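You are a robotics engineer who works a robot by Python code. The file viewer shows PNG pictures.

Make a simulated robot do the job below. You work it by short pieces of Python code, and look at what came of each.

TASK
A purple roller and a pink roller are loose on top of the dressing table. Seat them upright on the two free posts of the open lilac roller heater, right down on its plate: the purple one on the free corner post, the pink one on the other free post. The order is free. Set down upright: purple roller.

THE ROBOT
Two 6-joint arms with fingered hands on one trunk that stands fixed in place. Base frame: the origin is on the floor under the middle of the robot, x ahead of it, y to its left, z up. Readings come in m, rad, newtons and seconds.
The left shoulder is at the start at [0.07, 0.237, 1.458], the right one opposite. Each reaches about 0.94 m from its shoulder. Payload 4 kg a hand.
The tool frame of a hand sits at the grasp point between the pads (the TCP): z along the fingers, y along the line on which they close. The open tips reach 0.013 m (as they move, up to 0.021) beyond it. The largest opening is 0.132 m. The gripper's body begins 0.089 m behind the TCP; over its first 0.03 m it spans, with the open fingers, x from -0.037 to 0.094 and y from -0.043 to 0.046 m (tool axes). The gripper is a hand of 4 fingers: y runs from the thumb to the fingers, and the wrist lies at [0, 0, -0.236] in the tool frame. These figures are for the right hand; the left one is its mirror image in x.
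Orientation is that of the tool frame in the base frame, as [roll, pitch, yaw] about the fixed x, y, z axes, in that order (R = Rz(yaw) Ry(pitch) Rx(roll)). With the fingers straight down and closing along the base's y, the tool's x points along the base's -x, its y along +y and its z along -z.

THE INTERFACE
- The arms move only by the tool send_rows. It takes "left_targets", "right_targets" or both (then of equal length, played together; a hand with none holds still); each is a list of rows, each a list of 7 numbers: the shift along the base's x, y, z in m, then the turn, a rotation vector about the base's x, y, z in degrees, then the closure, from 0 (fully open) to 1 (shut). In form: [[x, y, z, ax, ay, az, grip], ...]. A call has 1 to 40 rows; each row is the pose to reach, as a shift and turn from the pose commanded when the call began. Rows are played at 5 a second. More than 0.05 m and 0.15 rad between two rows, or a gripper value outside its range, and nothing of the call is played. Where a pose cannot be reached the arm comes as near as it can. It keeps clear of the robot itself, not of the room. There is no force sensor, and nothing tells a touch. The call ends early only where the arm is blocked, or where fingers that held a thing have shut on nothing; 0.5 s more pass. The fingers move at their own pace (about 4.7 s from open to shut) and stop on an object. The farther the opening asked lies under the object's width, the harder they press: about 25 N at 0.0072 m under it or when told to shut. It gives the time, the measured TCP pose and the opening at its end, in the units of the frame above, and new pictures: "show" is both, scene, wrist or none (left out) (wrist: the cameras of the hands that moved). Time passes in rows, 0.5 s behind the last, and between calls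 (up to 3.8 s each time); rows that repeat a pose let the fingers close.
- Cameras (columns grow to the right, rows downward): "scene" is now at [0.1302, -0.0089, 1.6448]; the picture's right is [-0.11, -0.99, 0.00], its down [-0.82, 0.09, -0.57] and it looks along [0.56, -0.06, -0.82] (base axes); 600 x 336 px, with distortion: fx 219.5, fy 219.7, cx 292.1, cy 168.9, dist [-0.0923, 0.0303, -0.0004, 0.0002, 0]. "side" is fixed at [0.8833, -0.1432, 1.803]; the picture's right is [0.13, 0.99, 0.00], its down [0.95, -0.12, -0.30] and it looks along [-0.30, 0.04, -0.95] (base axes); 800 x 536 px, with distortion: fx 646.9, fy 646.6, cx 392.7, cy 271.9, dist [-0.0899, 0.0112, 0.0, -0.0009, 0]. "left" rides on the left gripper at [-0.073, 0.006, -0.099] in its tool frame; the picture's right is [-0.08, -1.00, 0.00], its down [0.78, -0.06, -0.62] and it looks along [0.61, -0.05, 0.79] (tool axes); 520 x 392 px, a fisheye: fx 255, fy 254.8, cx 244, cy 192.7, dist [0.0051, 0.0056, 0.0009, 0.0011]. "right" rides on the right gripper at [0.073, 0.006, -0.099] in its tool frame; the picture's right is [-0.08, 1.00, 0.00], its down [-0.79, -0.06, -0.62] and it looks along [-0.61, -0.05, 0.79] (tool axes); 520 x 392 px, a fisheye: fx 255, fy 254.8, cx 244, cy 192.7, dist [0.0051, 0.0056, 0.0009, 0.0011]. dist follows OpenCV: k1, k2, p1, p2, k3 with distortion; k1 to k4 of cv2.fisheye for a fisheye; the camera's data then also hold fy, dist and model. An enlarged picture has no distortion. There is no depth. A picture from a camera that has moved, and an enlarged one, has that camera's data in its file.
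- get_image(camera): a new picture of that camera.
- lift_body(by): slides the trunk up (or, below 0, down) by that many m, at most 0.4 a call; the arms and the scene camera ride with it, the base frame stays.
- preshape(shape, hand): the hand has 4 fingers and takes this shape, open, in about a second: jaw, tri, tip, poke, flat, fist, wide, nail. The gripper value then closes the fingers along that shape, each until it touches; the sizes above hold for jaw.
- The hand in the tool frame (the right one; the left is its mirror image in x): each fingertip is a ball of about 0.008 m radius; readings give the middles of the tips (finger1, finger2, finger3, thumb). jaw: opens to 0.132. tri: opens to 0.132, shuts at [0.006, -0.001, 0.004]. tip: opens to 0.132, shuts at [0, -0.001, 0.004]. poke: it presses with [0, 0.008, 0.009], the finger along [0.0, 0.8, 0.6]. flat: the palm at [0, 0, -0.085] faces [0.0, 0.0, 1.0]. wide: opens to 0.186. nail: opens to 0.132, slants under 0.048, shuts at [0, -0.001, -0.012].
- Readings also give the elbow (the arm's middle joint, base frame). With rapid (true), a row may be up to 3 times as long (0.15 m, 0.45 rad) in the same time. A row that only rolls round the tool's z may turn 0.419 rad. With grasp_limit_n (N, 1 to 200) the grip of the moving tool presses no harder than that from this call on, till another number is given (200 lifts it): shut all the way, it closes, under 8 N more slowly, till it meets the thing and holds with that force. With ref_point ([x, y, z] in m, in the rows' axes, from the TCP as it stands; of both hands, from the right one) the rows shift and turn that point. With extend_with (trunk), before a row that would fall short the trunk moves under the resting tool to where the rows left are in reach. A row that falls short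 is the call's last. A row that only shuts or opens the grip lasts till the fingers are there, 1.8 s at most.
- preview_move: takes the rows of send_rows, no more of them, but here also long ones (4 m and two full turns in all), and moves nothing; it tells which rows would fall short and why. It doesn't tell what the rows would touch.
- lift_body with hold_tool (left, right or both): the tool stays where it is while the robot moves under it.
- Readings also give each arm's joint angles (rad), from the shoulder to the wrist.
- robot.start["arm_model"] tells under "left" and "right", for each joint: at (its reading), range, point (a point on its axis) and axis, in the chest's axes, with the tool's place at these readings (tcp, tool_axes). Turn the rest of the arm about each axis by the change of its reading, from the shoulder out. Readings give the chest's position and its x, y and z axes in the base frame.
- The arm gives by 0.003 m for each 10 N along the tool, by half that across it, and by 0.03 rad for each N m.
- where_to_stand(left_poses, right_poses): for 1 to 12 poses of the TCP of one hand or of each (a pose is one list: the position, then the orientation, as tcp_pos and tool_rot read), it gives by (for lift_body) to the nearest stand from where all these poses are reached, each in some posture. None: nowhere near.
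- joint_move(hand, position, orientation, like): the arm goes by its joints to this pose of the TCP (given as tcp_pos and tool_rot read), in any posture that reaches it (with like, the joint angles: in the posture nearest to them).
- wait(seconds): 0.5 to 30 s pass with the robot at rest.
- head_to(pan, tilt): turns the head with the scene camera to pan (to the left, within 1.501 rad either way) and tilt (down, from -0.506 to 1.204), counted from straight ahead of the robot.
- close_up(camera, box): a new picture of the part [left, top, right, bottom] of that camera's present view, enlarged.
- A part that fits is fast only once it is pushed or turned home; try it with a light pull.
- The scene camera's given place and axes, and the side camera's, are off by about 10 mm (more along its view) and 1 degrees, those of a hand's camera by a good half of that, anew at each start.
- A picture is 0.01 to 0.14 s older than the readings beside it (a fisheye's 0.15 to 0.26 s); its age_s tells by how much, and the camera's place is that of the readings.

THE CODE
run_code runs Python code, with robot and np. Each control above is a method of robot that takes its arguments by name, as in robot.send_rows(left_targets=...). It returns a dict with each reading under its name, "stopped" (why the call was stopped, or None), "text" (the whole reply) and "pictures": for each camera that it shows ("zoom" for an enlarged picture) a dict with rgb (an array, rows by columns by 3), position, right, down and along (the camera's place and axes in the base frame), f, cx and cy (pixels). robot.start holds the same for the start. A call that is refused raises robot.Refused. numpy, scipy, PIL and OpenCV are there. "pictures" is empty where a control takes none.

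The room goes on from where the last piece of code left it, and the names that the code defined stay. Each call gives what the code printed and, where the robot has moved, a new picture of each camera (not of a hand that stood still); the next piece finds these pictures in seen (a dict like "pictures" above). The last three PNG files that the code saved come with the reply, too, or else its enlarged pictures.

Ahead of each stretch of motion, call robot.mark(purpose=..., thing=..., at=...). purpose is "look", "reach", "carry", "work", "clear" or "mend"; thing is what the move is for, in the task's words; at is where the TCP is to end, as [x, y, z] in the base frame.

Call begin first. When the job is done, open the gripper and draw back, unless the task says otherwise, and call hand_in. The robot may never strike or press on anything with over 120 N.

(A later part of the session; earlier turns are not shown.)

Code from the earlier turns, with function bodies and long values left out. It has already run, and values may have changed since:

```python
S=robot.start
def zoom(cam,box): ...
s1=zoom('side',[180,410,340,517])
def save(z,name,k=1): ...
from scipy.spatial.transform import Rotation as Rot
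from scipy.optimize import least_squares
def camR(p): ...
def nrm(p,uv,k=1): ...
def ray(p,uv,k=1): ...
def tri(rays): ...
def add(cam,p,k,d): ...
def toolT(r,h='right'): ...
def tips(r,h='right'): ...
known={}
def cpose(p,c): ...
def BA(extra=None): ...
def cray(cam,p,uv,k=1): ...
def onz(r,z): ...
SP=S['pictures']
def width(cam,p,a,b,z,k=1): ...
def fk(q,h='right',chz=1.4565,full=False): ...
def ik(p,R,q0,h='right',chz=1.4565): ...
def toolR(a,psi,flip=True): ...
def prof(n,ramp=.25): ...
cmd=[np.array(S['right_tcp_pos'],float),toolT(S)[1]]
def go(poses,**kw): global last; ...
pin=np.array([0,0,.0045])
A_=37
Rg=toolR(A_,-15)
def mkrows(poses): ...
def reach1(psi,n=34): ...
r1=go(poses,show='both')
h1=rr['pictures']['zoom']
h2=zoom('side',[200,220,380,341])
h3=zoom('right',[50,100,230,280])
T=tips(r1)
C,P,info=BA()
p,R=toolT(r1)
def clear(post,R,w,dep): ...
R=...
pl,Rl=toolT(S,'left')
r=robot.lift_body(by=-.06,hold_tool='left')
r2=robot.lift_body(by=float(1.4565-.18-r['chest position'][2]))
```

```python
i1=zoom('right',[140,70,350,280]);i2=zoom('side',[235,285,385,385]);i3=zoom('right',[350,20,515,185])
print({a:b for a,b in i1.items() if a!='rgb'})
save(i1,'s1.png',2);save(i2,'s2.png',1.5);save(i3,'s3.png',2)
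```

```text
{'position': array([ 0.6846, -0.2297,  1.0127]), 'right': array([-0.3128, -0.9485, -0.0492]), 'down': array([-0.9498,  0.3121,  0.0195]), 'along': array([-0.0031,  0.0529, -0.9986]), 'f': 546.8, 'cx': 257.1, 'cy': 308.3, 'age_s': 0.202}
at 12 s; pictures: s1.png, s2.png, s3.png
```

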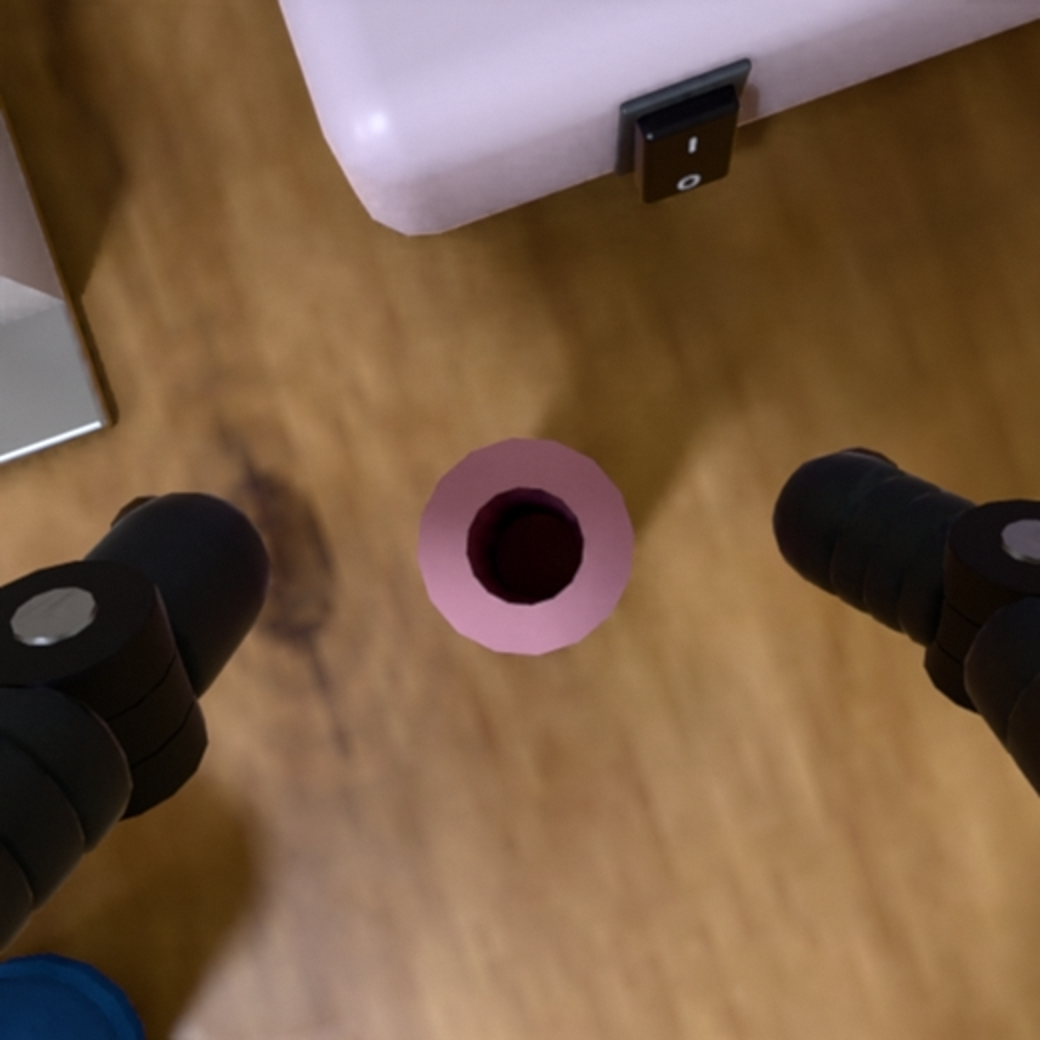

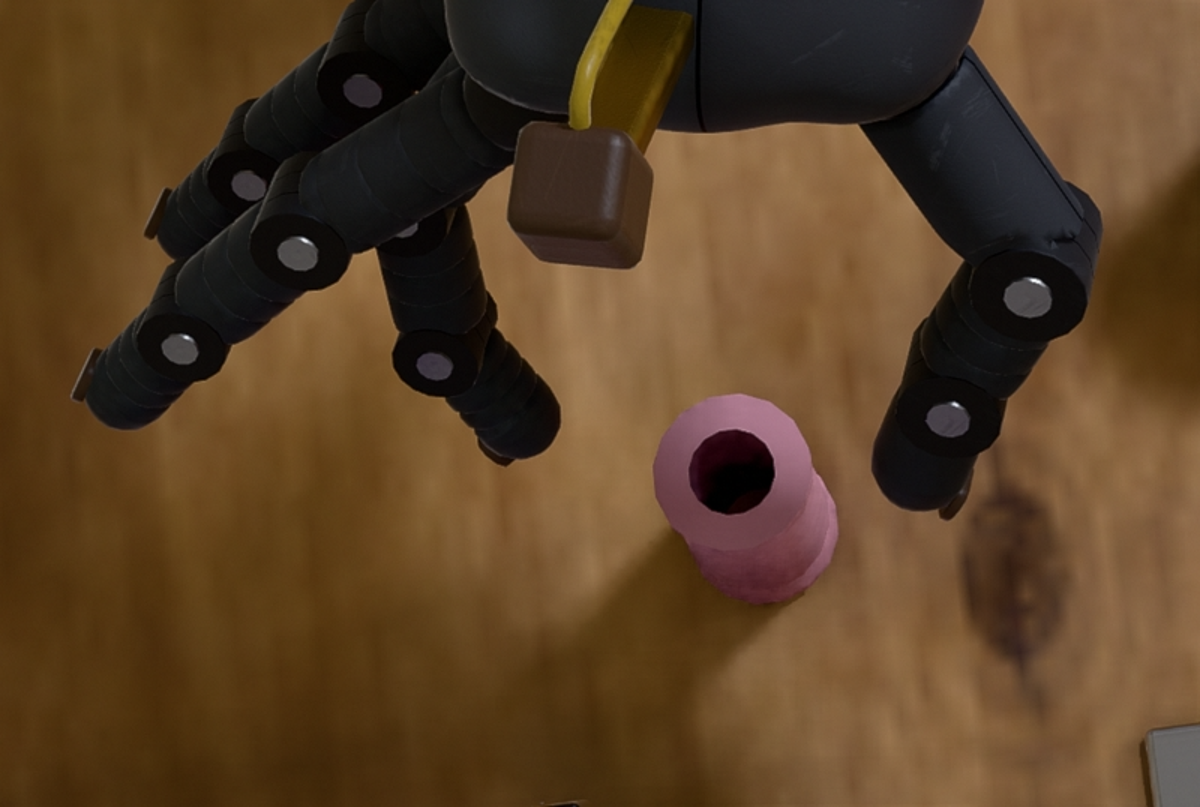

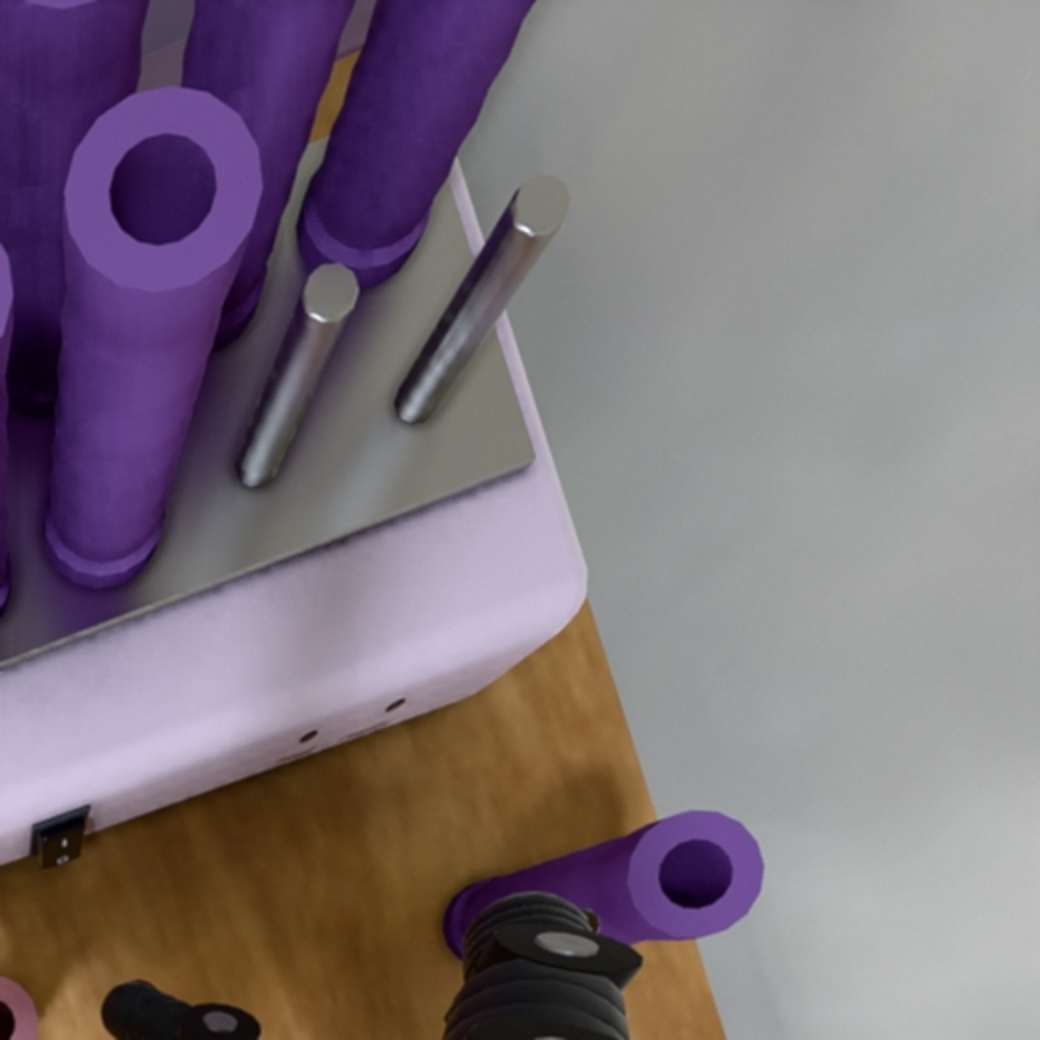

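```python
T=tips(r2)
for i,n in enumerate(['f1','f2','f3','th']): known['b'+n]=T[i]
add('right',i1,2,dict(pink=(526,546),bf2=(843,521),bth=(189,570)))
add('right',i3,2,dict(pA=(541,205),pB=(331,292),F3=(163,189),cFR=(535,458),pur=(696,874),l1=(395,705),l2=(308,737)))
add('side',i2,1.5,dict(pink=(732,472),bf1=(125,392),bf2=(522,420),bth=(917,466)))
C,P,info=BA()
print(C)
for n,v in P.items():
    if n not in known: print(n,v)
print([i for i in info if i[2]>.5])
def tool_from_pic(pic):
    # tool pose that belongs to a hand picture
    Rc=camR(pic);R=Rc@RC0.T;return np.array(pic['position'])-R@PC0,R
ps=[(S,SP['right']),(r1,h1),(r2,i1)]
RC0=Rot.from_matrix([toolT(a)[1].T@camR(b) for a,b in ps]).mean().as_matrix()
PC0=np.mean([toolT(a)[1].T@(b['position']-toolT(a)[0]) for a,b in ps],0);print([toolT(a)[1].T@(b['position']-toolT(a)[0]) for a,b in ps])
p,R=tool_from_pic(i1);print(p)
X=onz(cray('right',i1,(526,546),2),P['pink'][2]);print('pink',X,'od',width('right',i1,(418,546),(634,546),X[2],2),'id',width('right',i1,(467,546),(584,546),X[2],2))
zt=(p+R@pin)[2]
print('tips seen',onz(cray('right',i1,(843,521),2),zt),onz(cray('right',i1,(189,570),2),zt),'read',np.array(r2['right_fingertips'])[[1,3]]@R.T+p)
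print('inner',onz(cray('right',i1,(774,526),2),zt),onz(cray('right',i1,(269,564),2),zt))
```

```text
[[-0.0029  0.0017 -0.0134  0.0002 -0.0023  0.0086]
 [ 0.0001  0.0083 -0.0097  0.012  -0.0142 -0.0032]
 [-0.0011  0.0018 -0.0005 -0.0122  0.002   0.0085]
 [ 0.0017  0.0027 -0.0018  0.004   0.0102  0.0017]]
pA [ 0.8225 -0.4011  0.8913]
pB [ 0.8223 -0.3532  0.8914]
F3 [ 0.8226 -0.3052  0.9171]
F4 [ 0.8229 -0.2573  0.9174]
B1 [ 0.8764 -0.4011  0.9172]
B2 [ 0.8765 -0.3532  0.9173]
B3 [ 0.8765 -0.3053  0.9174]
B4 [ 0.8766 -0.2574  0.9174]
cFR [ 0.7947 -0.4281  0.8561]
cFL [ 0.7953 -0.2296  0.8563]
cBL [ 0.9044 -0.2302  0.8563]
pur [ 0.6656 -0.4258  0.8637]
pink [ 0.69   -0.2242  0.8642]
l1 [ 0.7489 -0.3887  0.836 ]
l2 [ 0.7489 -0.3589  0.8361]
blue [ 0.6277 -0.0992  0.8633]
lb [ 0.8322 -0.05    0.8997]
wk [0.7958 0.2002 0.9392]
lc [0.7413 0.0547 0.807 ]
lidR [ 0.9046 -0.4363  0.9872]
[('scene', 'cFR', np.float64(0.57)), ('scene', 'cFL', np.float64(0.55)), ('right', 'pB', np.float64(0.54)), ('side', 'Sth', np.float64(1.31)), ('side', 'Sf2', np.float64(0.81)), ('side', 'Sf1', np.float64(0.7)), ('scene', 'Sf2', np.float64(0.65)), ('scene', 'Sf1', np.float64(0.56)), ('side', 'SLth', np.float64(1.95)), ('left', 'cFL', np.float64(0.51)), ('scene', 'SLth', np.float64(2.31)), ('side', 'lidR', np.float64(0.58)), ('right', 'lidR', np.float64(0.58)), ('right', 'cFL', np.float64(0.85)), ('right', 'af2', np.float64(1.65)), ('right', 'lc', np.float64(0.53)), ('right', 'ath', np.float64(1.71)), ('side', 'af1', np.float64(1.0)), ('side', 'af2', np.float64(2.04)), ('right', 'bf2', np.float64(0.9)), ('right', 'bth', np.float64(1.92)), ('right', 'F3', np.float64(0.87)), ('right', 'cFR', np.float64(0.52)), ('right', 'pur', np.float64(0.6)), ('side', 'bf1', np.float64(0.55)), ('side', 'bf2', np.float64(1.75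)), ('side', 'bth', np.float64(0.71))]
[array([ 0.0721,  0.0042, -0.0985]), array([ 0.0743,  0.0049, -0.0993]), array([ 0.0733,  0.0053, -0.0991])]
[ 0.6871 -0.2251  0.8896]
pink [ 0.6896 -0.2245  0.8642] od 0.0294315043123912 id 0.015942507419524177
tips seen [ 0.6797 -0.2604  0.886 ] [ 0.6989 -0.1865  0.886 ] read [[ 0.6798 -0.2618  0.8857]
 [ 0.6989 -0.1889  0.8863]]
inner [ 0.6817 -0.2528  0.886 ] [ 0.6965 -0.1958  0.886 ]
at 12 s; pictures: none, as the robot has not moved
```

```python
cmd[0]=np.array([.6871,-.2249,.8895])
def line(p,R,g0,g1,n,p0=None,R0=None):
    p0=cmd[0] if p0 is None else p0;R0=cmd[1] if R0 is None else R0
    v=Rot.from_matrix(R@R0.T).as_rotvec()
    return [(p0+(np.array(p)-p0)*s,Rot.from_rotvec(v*s).as_matrix()@R0,g0+(g1-g0)*s) for s in prof(n,.3)]
gp=cmd[0]+[.0005,0,-.030]
robot.mark(purpose='reach',thing='pink roller',at=[float(a) for a in gp])
r3=go(line(gp,Rg,.56,.66,5)+[(gp,Rg,1.0)],grasp_limit_n=10)
j1=zoom('right',[170,100,320,250]);j2=zoom('side',[235,285,385,385])
save(j1,'s1.png',2);save(j2,'s2.png',1.5)
```

```text
stopped None tcp [ 0.6858 -0.2236  0.8591] err [-0.0018  0.0013 -0.0004] [0.0818 0.024  0.2726] w 0.0231 chest [0.0003, 0.0004, 1.2774]
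[[0.0227, 0.0907, -0.0029], [0.0, 0.0162, 0.0065], [-0.0228, 0.0936, -0.0044], [0.0004, -0.0236, 0.0033]]
at 15 s; pictures: scene, right, side, s1.png, s2.png
```

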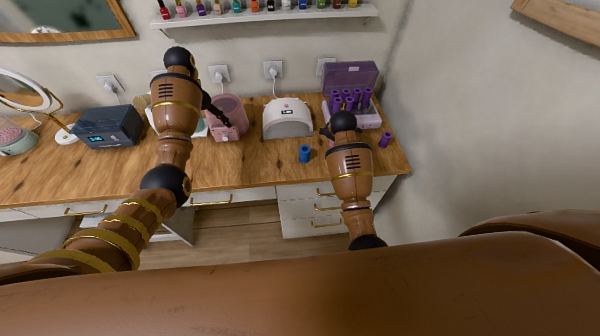

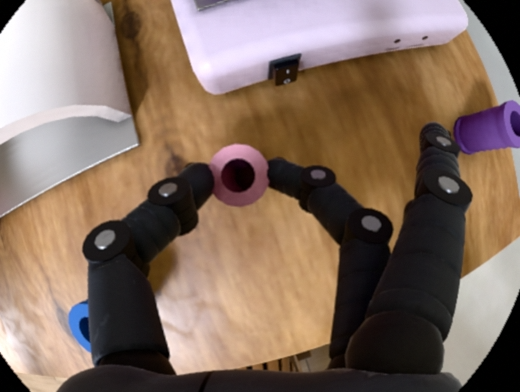

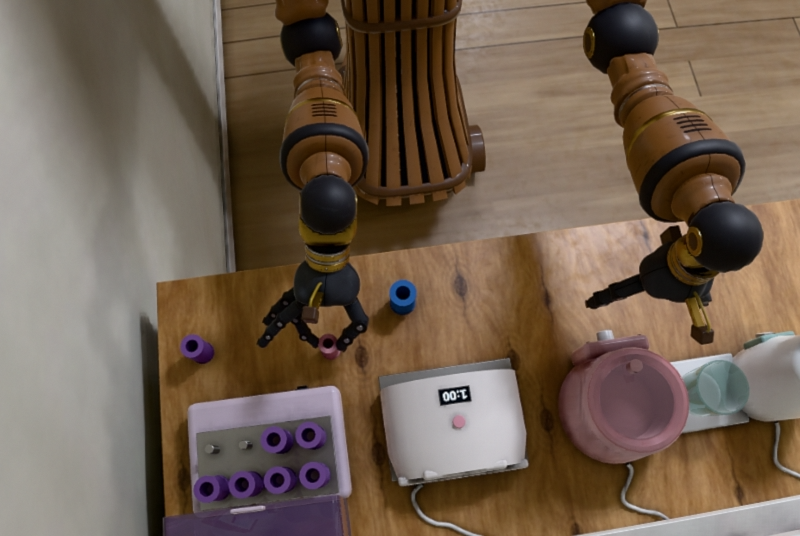

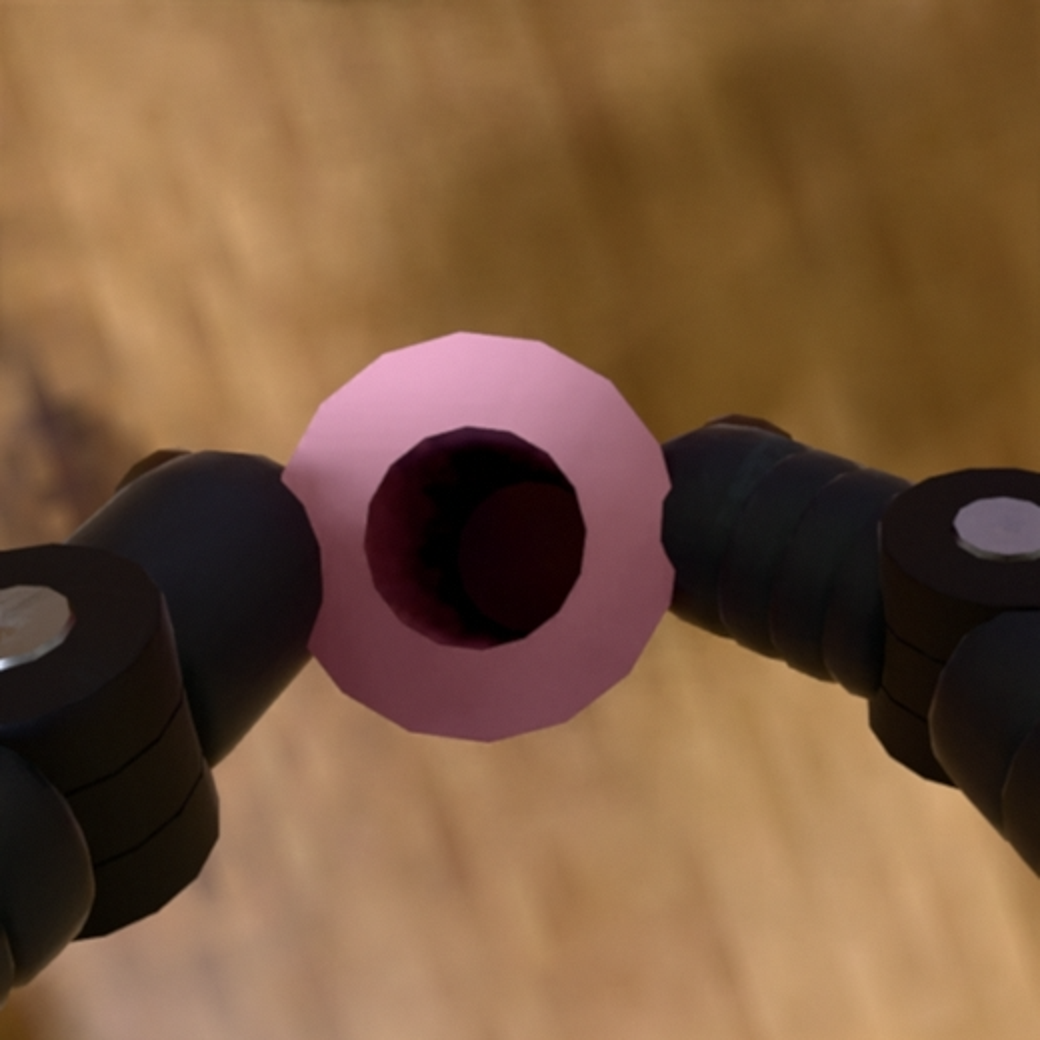

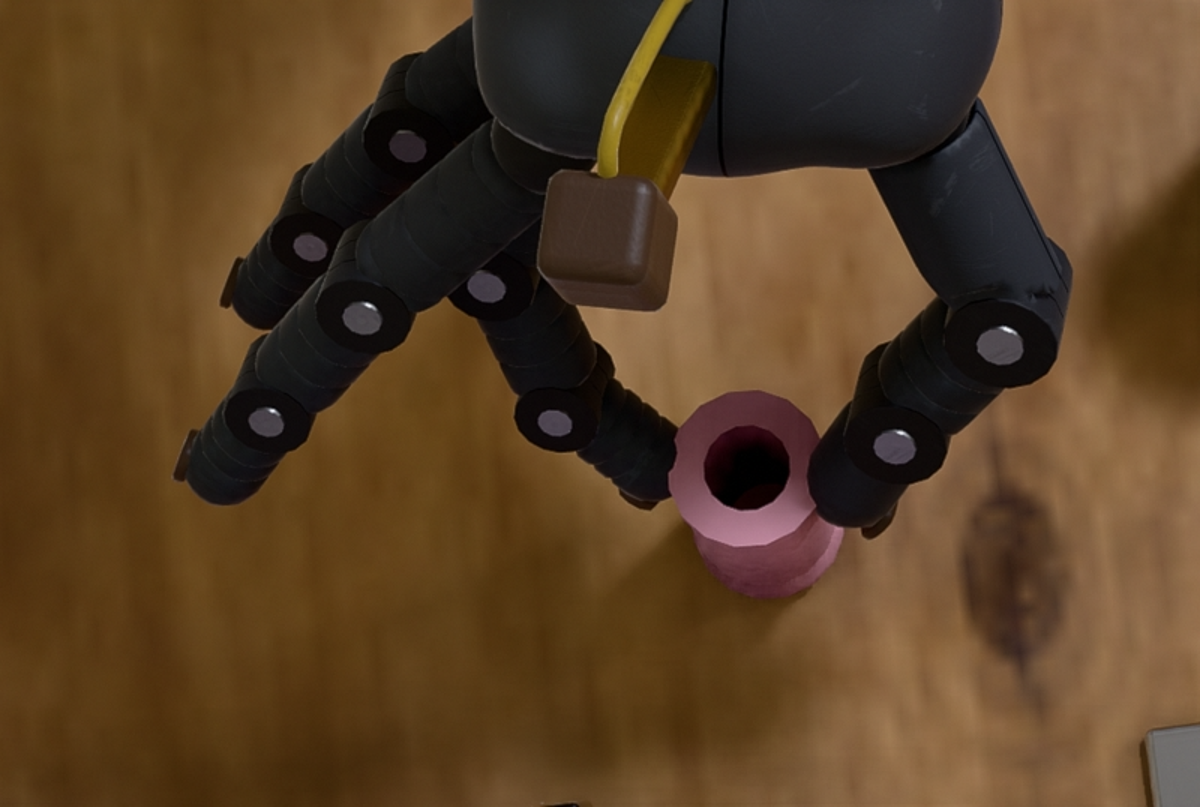

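```python
j3=zoom('left',[490,110,520,220])
save(j3,'s1.png',2)
print(j1['f'],j1['position'])
def circ(pts):
    pts=np.array(pts,float);A=np.c_[2*pts,np.ones(len(pts))];s=np.linalg.lstsq(A,(pts**2).sum(1),rcond=None)[0];return s[:2],np.sqrt(s[2]+s[0]**2+s[1]**2)
def edge(pic,c,r0,r1,k=2,ang=None,ch=None,sign=0):
    from scipy.ndimage import map_coordinates,gaussian_filter1d
    im=pic['rgb'].astype(float);c=(np.array(c)+.5)/k-.5;rs=np.arange(r0/k,r1/k,.1);pts=[]
    for a in np.radians(np.arange(0,360,3) if ang is None else ang):
        xy=c+np.outer(rs,[np.cos(a),np.sin(a)])
        v=np.array([gaussian_filter1d(map_coordinates(im[...,i],[xy[:,1],xy[:,0]],order=1),8,order=1,mode='nearest') for i in range(3)])
        s=np.linalg.norm(v,axis=0) if sign==0 else sign*v.sum(0)
        pts.append(xy[np.argmax(s)])
    pts=np.array(pts)
    for _ in range(3):
        cc,r=circ(pts);e=abs(np.linalg.norm(pts-cc,axis=1)-r);pts=pts[e<max(1.5,2*np.median(e))]
    return circ(pts)
for pic,c,ri,ro in ((h1,(242,929),21,39),(i1,(526,546),58,108),(j1,(476,537),110,204)):
    a=edge(pic,c,ri*.8,ri*1.2);b=edge(pic,c,ro*.88,ro*1.12,ang=np.r_[30:140:3,210:330:3])
    print(pic['position'][2],a,b,'1/ang',pic['f']/a[1]/2,pic['f']/b[1]/2)
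```

```text
819.7 [ 0.6851 -0.2302  0.9816]
1.1931 (array([120.2622, 464.1341]), np.float64(10.095598336483905)) (array([120.3713, 464.1307]), np.float64(19.513733484494953)) 1/ang 21.311267824759007 11.025568232288913
1.0127 (array([262.0796, 272.5924]), np.float64(29.17292175073815)) (array([262.4152, 272.684 ]), np.float64(54.021654728589375)) 1/ang 9.371704429745103 5.06093346036124
0.9816 (array([237.0065, 268.6114]), np.float64(55.19757517282606)) (array([237.7213, 268.1432]), np.float64(101.52786213657629)) 1/ang 7.425145012561538 4.0368229112188505
at 15 s; pictures: s1.png
```

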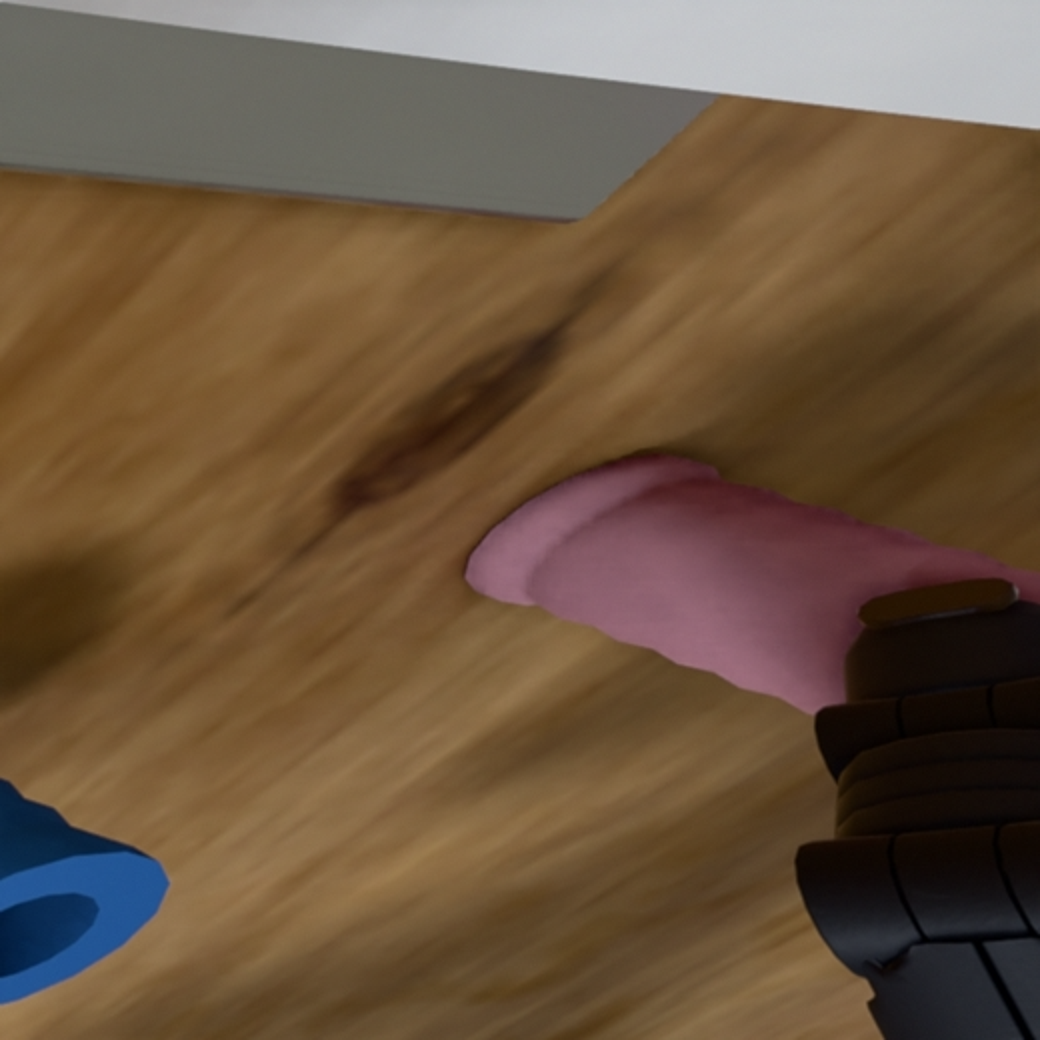

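```python
robot.mark(purpose='carry',thing='pink roller',at=[.817,-.353,.912])
r4=go(line(cmd[0]+[0,-.003,.02],Rg,1,1,3))
k1=zoom('right',[170,100,320,250]);k2=zoom('side',[235,285,385,385])
save(k1,'s1.png',2);save(k2,'s2.png',1.5)
```

```text
stopped None tcp [ 0.6868 -0.2267  0.8784] err [-0.0008  0.0012 -0.0011] [ 0.0965 -0.0985  0.3072] w 0.0231 chest [0.0003, 0.0003, 1.2774]
[[0.023, 0.0784, 0.0034], [0.0, 0.0162, 0.0065], [-0.0226, 0.0786, 0.0025], [0.0004, -0.0236, 0.0033]]
at 16 s; pictures: scene, right, side, s1.png, s2.png
```

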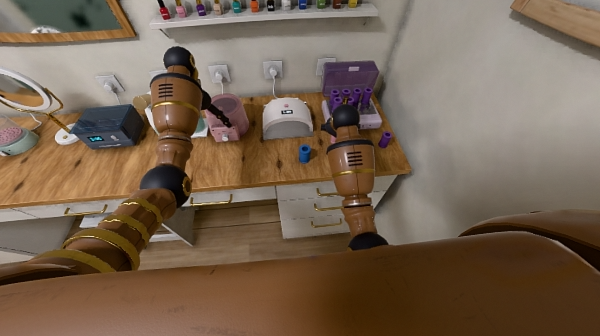

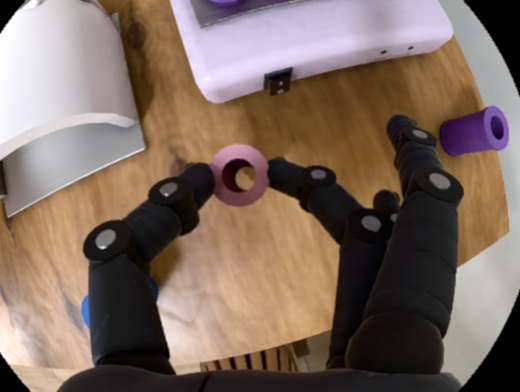

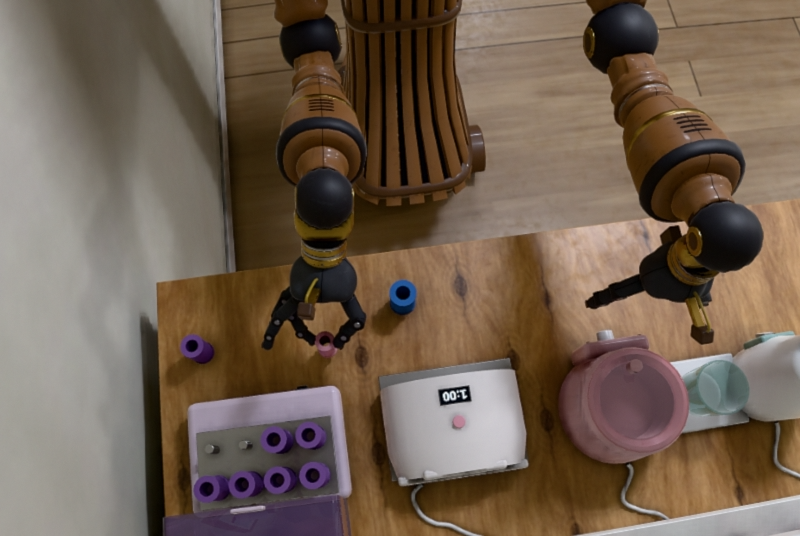

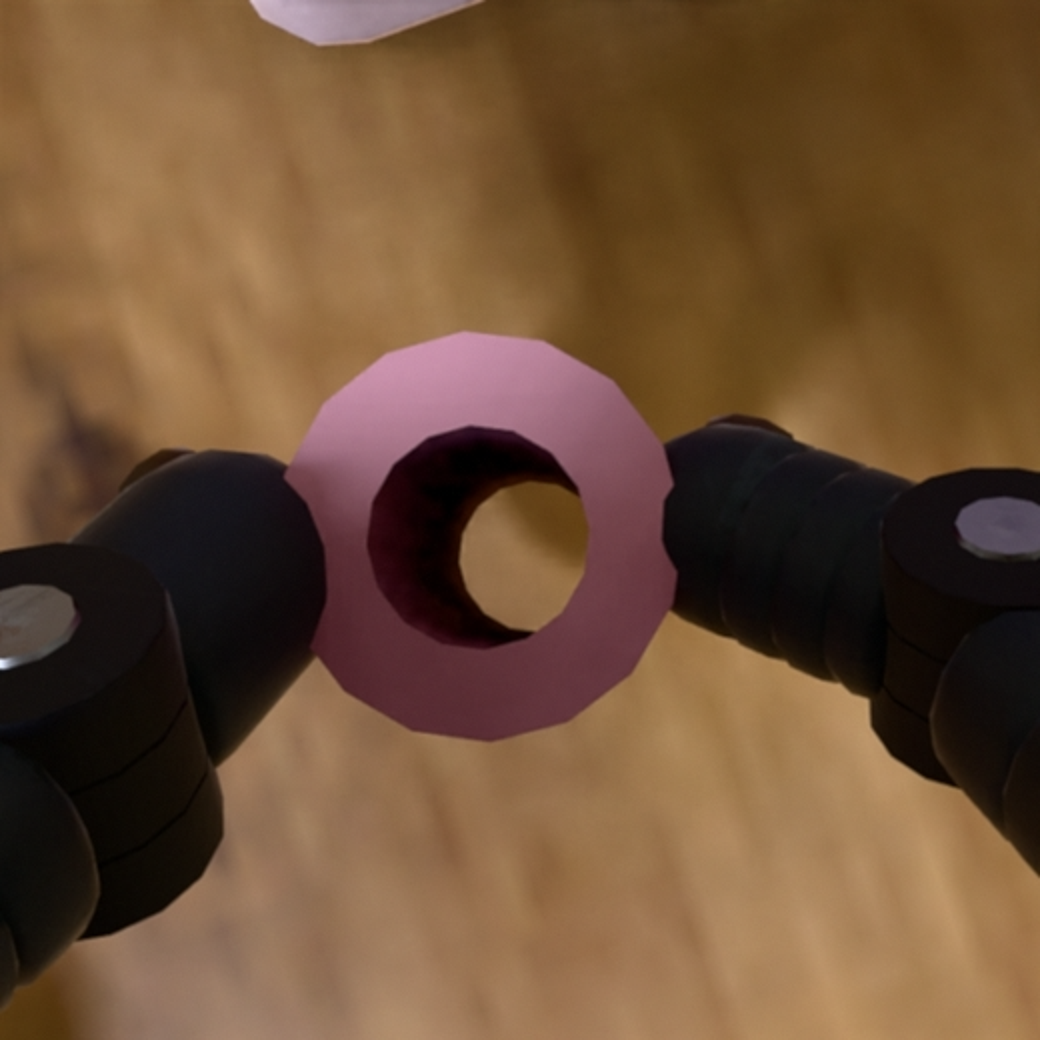

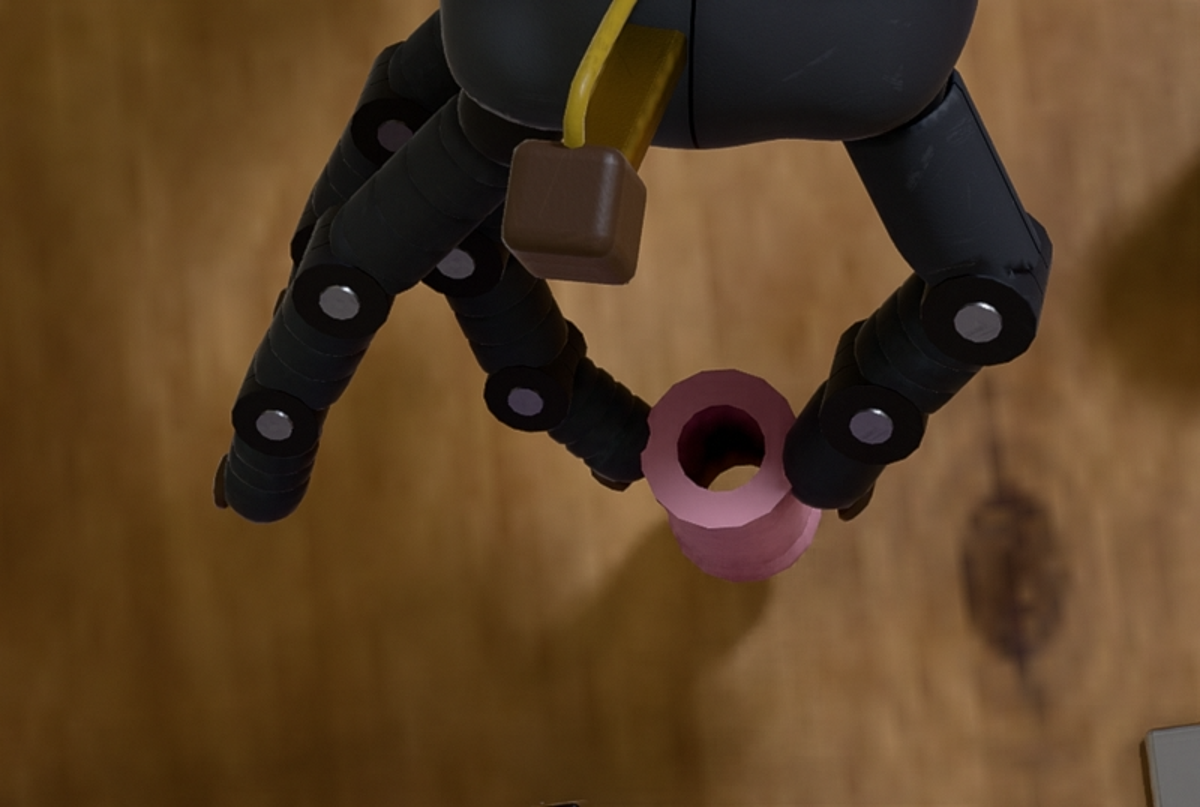

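```python
def held(pic,top,bot,dtop,k=1,H=.061):
    o,R=cpose(pic,C[2]);a=nrm(pic,top,k);b=nrm(pic,bot,k)
    Xt=o+R@(a/a[2]*dtop);Xb=o+R@(b/b[2]*(dtop+H))
    ax=(Xt-Xb)/np.linalg.norm(Xt-Xb);return Xt,Xb,ax
t=edge(k1,(478,536),180,228,ang=np.r_[30:140:3,210:330:3]);b=edge(k1,(533,556),60,88,ang=np.r_[100:295:3]);print(t,b)
Xt,Xb,ax=held(k1,t[0],b[0],.0303*k1['f']/t[1]/2);print(Xt,Xb,ax,np.degrees(np.arccos(ax[2])))
print('side',onz(cray('side',k2,(721,448),1.5),Xt[2]+.004),onz(cray('side',k2,(746,506),1.5),Xb[2]+.004))
p,R=tool_from_pic(k1);print(p,cmd[0])
bt=R.T@(Xb-p);at=R.T@ax
def upright(R,at):
    a=R@at;v=np.cross(a,[0,0,1]);return Rot.from_rotvec(v/np.linalg.norm(v)*np.arcsin(np.linalg.norm(v))).as_matrix()@R
RB=upright(toolR(A_,-55),at)
pB=np.array([.822,-.3533,.902])-RB@bt
def bez(pts,R1,n,g0=1,g1=1,rot=(0,1),ramp=.25):
    from math import comb
    pts=np.array(pts,float);m=len(pts)-1;u=np.linspace(0,1,400)
    c=sum(np.outer(comb(m,i)*u**i*(1-u)**(m-i),pts[i]) for i in range(m+1))
    L=np.r_[0,np.cumsum(np.linalg.norm(np.diff(c,axis=0),axis=1))];L/=L[-1]
    v=Rot.from_matrix(R1@cmd[1].T).as_rotvec()
    return [(np.array([np.interp(s,L,c[:,i]) for i in range(3)]),Rot.from_rotvec(v*np.clip((s-rot[0])/(rot[1]-rot[0]),0,1)).as_matrix()@cmd[1],g0+(g1-g0)*s) for s in prof(n,ramp)]
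poses=bez([cmd[0],cmd[0]+[0,-.02,.09],pB+[-.10,0,.01],pB],RB,18,rot=(.2,1))
for a in poses: print(a[0],a[0]+a[1]@bt)
print(robot.preview_move(right_targets=mkrows(poses+[(pB-[0,0,.054],RB,1)]))['text'])
print(ik(pB-[0,0,.051],RB,r4['right_joint angles'],chz=1.2774),clear('pB',RB,.027,.004))
```

```text
(array([239.1254, 267.8313]), np.float64(101.46907884659451)) (array([266.8603, 277.8915]), np.float64(37.49715140821364))
[ 0.6896 -0.2244  0.8813] [ 0.6888 -0.2263  0.8201] [0.013  0.0312 0.9994] 1.9345629015721644
side [ 0.6898 -0.224   0.8853] [ 0.6889 -0.2254  0.8241]
[ 0.6866 -0.2277  0.88  ] [ 0.6876 -0.2279  0.8795]
[ 0.6876 -0.2283  0.8814] [ 0.6898 -0.227   0.8215]
[ 0.6877 -0.2298  0.8871] [ 0.6899 -0.2285  0.8272]
[ 0.688  -0.233   0.8963] [ 0.6902 -0.2316  0.8364]
[ 0.689  -0.2387  0.9086] [ 0.6912 -0.2374  0.8488]
[ 0.6914 -0.2483  0.9231] [ 0.6936 -0.247   0.8632]
[ 0.6953 -0.26    0.9355] [ 0.6977 -0.2587  0.8757]
[ 0.7008 -0.2733  0.9456] [ 0.7034 -0.2719  0.8858]
[ 0.708  -0.2872  0.9534] [ 0.7109 -0.2859  0.8936]
[ 0.717  -0.3011  0.9591] [ 0.7201 -0.2999  0.8993]
[ 0.7278 -0.3144  0.9628] [ 0.7311 -0.3132  0.903 ]
[ 0.7404 -0.3265  0.965 ] [ 0.7439 -0.3254  0.9052]
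[ 0.7546 -0.3367  0.9658] [ 0.7583 -0.3357  0.906 ]
[ 0.7702 -0.3447  0.9655] [ 0.7741 -0.3438  0.9057]
[ 0.7868 -0.3503  0.9645] [ 0.7909 -0.3494  0.9048]
[ 0.8001 -0.3528  0.9634] [ 0.8044 -0.352   0.9037]
[ 0.8098 -0.3537  0.9625] [ 0.8142 -0.353   0.9028]
[ 0.8156 -0.3539  0.9619] [ 0.82   -0.3533  0.9022]
[ 0.8176 -0.3539  0.9617] [ 0.822  -0.3533  0.902 ]
every row is in reach
right fingertips at the last pose, as now bent (base frame): [[0.764, -0.415, 0.916], [0.805, -0.365, 0.903], [0.742, -0.385, 0.889], [0.836, -0.341, 0.906]]
(array([ 0.9942,  0.0057,  0.    ,  0.6385, -0.5261, -1.2423,  2.6113]), np.float64(1.0349410434000684e-10)) {'F3': 4.5, 'B2': 10.5}
at 16 s; pictures: scene, side
```

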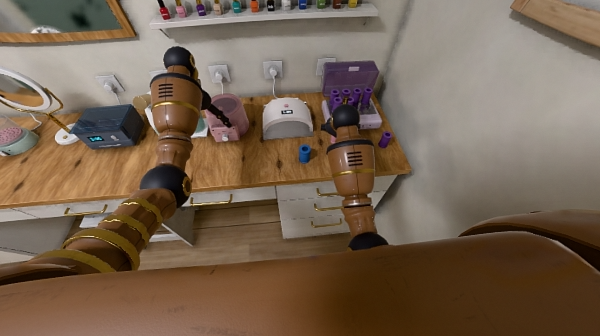

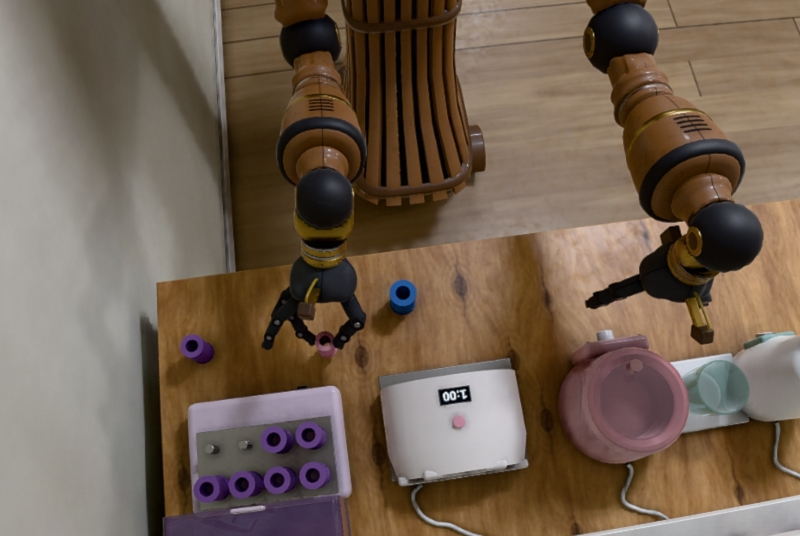

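```python
robot.mark(purpose='carry',thing='pink roller',at=[float(a) for a in pB])
r5=go(poses)
m1=zoom('right',[170,100,320,250]);m2=zoom('side',[160,385,320,492]);m3=zoom('right',[110,50,350,290])
save(m1,'s1.png',2);save(m2,'s2.png',1.5);save(m3,'s3.png',2)
```

```text
stopped None tcp [ 0.8168 -0.3537  0.9612] err [-0.0008  0.0002 -0.0005] [-0.0391  0.0405  0.1855] w 0.0232 chest [0.0004, 0.0004, 1.2774]
[[0.023, 0.0784, 0.0034], [0.0004, 0.0178, 0.0054], [-0.0231, 0.0785, 0.0041], [0.0005, -0.0223, 0.0031]]
at 20 s; pictures: scene, right, side, s1.png, s2.png, s3.png
```

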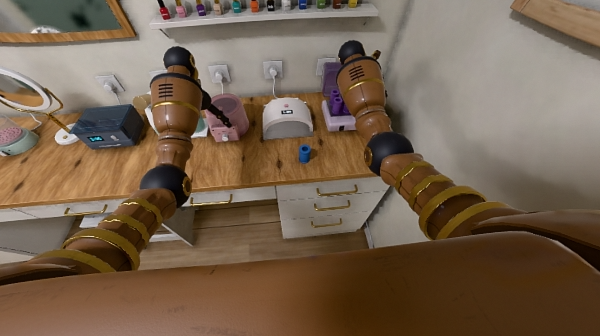

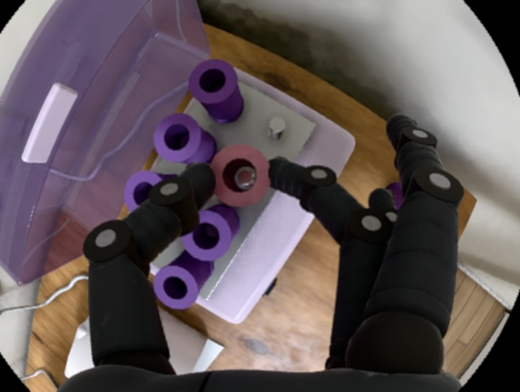

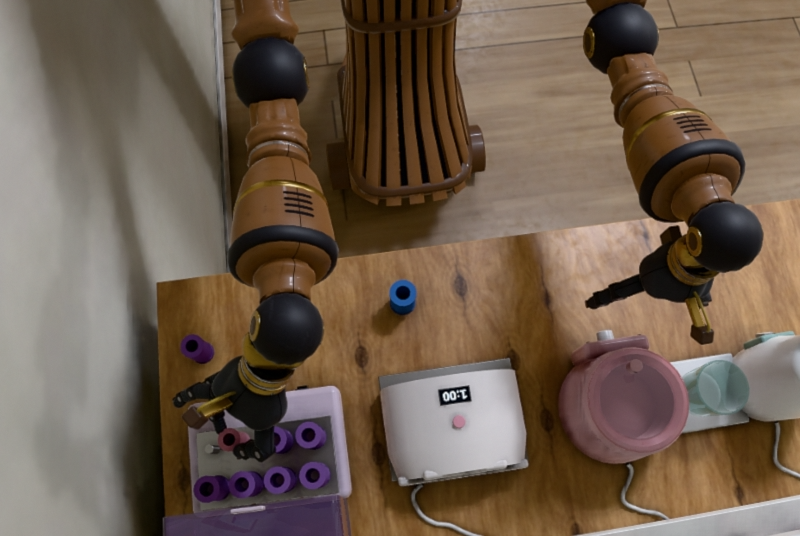

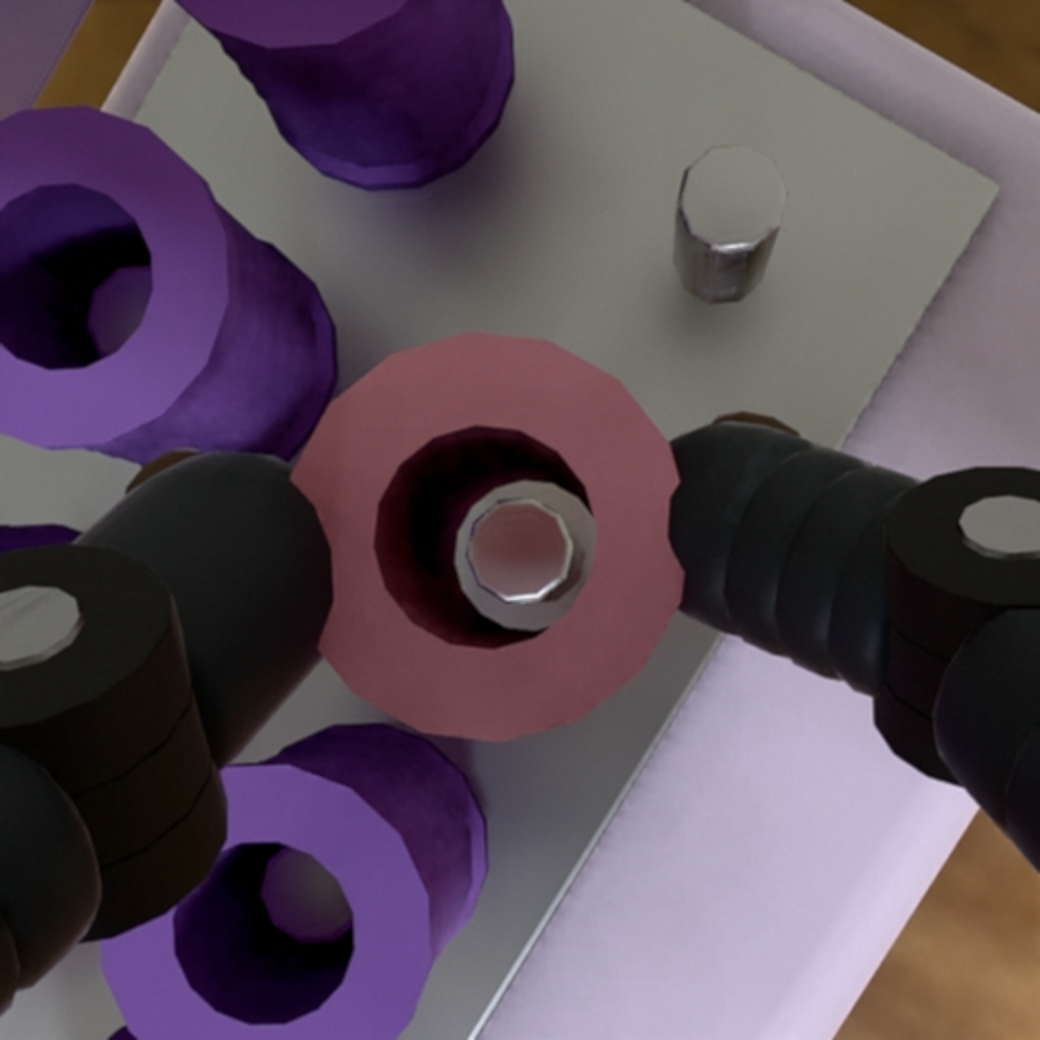

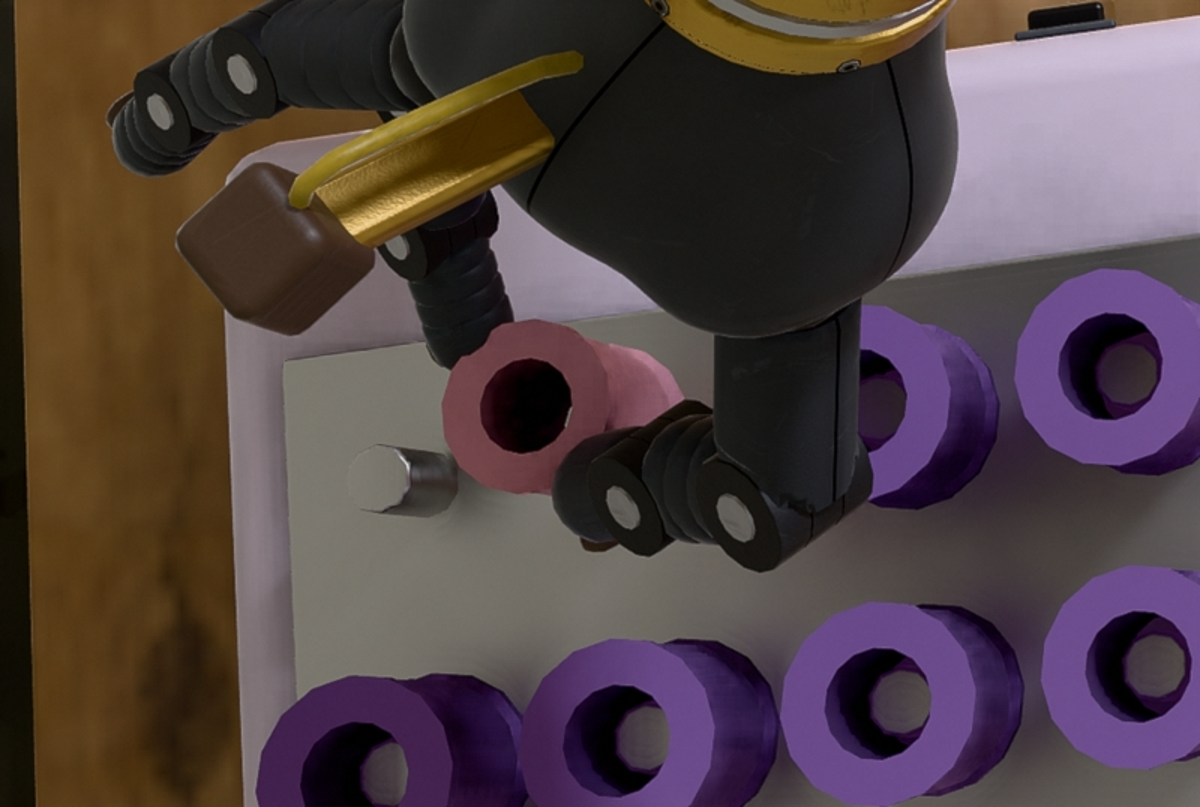

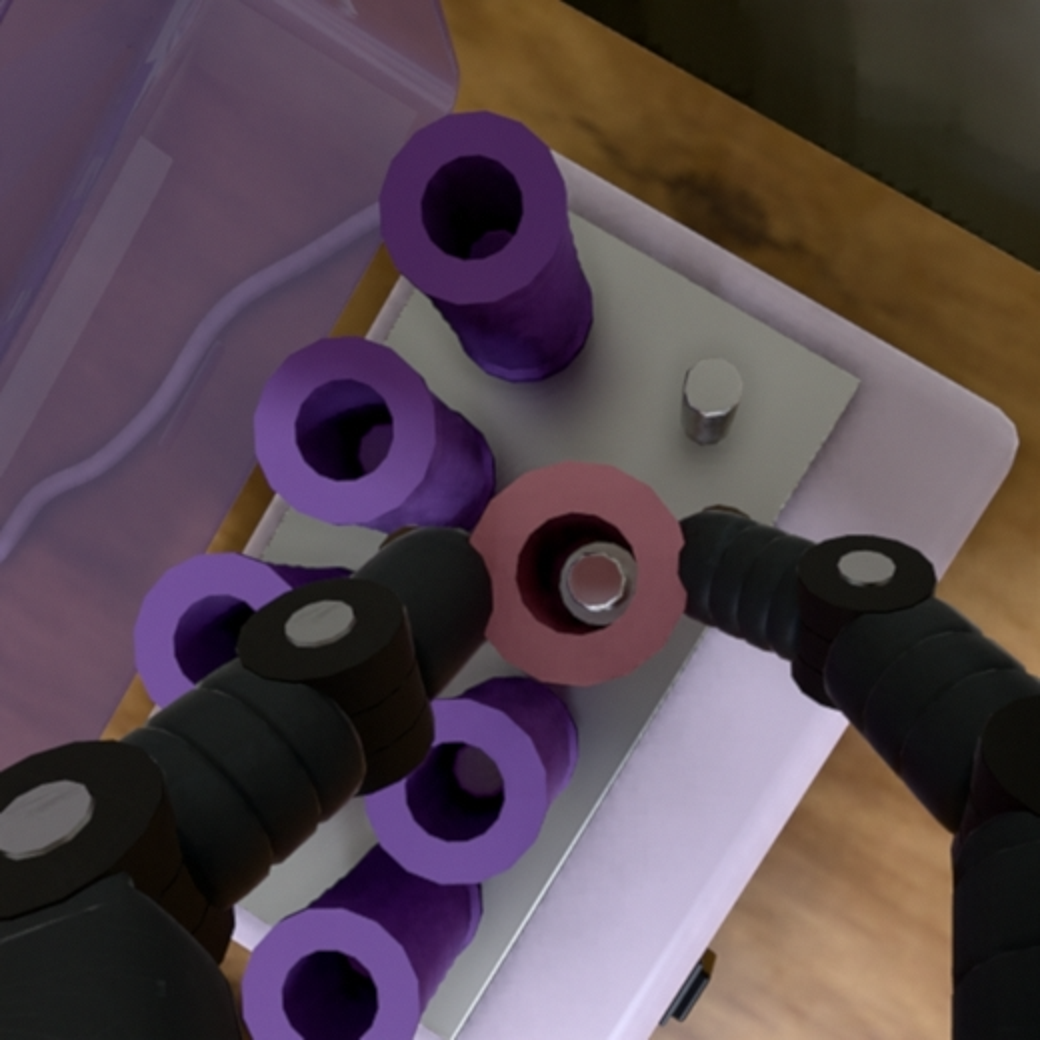

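```python
t=edge(m1,(486,537),180,228,ang=np.r_[30:140:3,210:330:3]);b=edge(m1,(530,556),68,86,ang=np.r_[90:310:3],sign=-1);print(t,b)
Xt,Xb,ax=held(m1,t[0],b[0],.0303*m1['f']/t[1]/2);print(Xt,Xb,ax,np.degrees(np.arccos(ax[2])))
pts=dict(B1=(472,207),B2=(345,430),F3=(455,791),F4=(330,998))
def fitz(pic,pts,k=2):
    def f(x): return np.ravel([onz(cray('right',pic,uv,k),P[n][2]+x[2])[:2]-P[n][:2]-x[:2] for n,uv in pts.items()])
    s=least_squares(f,np.zeros(3));print(s.x,abs(s.fun).max());return s.x
x=fitz(m3,pts);x2=fitz(m3,{**pts,'pA':(713,386),'cFR':(859,381)})
post=onz(cray('right',m1,(521,550),2),P['pB'][2]+x[2]);print('post',post,'minus bottom',post-Xb,'plate',P['cFR'][2]+x[2],'top diff',Xt[2]-P['F3'][2]-x[2])
print('post dia',width('right',m1,(468,550),(574,550),post[2],2))
print('side top',onz(cray('side',m2,(526,406),1.5),Xt[2]-x[2]),onz(cray('side',s1,(483,260),1.5),P['pB'][2]))
```

```text
(array([242.2277, 268.0016]), np.float64(101.68207361280123)) (array([264.3787, 277.3165]), np.float64(37.482102860425364))
[ 0.8197 -0.3554  0.9631] [ 0.8206 -0.3552  0.902 ] [-0.0156 -0.0031  0.9999] 0.911337400903859
[ 0.0003 -0.0019 -0.0012] 0.00016350076742861292
[ 0.0003 -0.0021 -0.001 ] 0.0003749540407807796
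post [ 0.8226 -0.3551  0.8902] minus bottom [ 0.002   0.0001 -0.0118] plate 0.854820450057735 top diff 0.04730440039590912
post dia 0.01264360022482821
side top [ 0.8189 -0.3544  0.9644] [ 0.8226 -0.3533  0.8914]
at 20 s; pictures: none, as the robot has not moved
```

```python
p,R=tool_from_pic(m1)
bt=R.T@(Xb-p);at=R.T@ax
dR=upright(R,at)@R.T
RB2=dR@cmd[1]
pal=cmd[0]+cmd[1]@bt-RB2@bt+[.002,.0001,0]
seatB=pal-[0,0,.0475]
robot.mark(purpose='carry',thing='pink roller',at=[float(a) for a in seatB])
poses=line(pal-[0,0,.005],RB2,1,1,2)+[(pal-[0,0,d],RB2,1) for d in (.009,.013,.017,.020)]
r6=go(poses)
m1=zoom('right',[170,100,320,250]);m2=zoom('side',[160,385,320,492])
save(m1,'s1.png',2);save(m2,'s2.png',1.5)
```

```text
stopped None tcp [ 0.8189 -0.3528  0.9422] err [-0.0016  0.0008  0.0004] [0.1349 0.0804 0.1716] w 0.0232 chest [0.0003, 0.0004, 1.2774]
[[0.023, 0.0784, 0.0034], [0.0004, 0.0178, 0.0054], [-0.0231, 0.0785, 0.0041], [0.0005, -0.0223, 0.0031]]
at 22 s; pictures: scene, right, side, s1.png, s2.png
```

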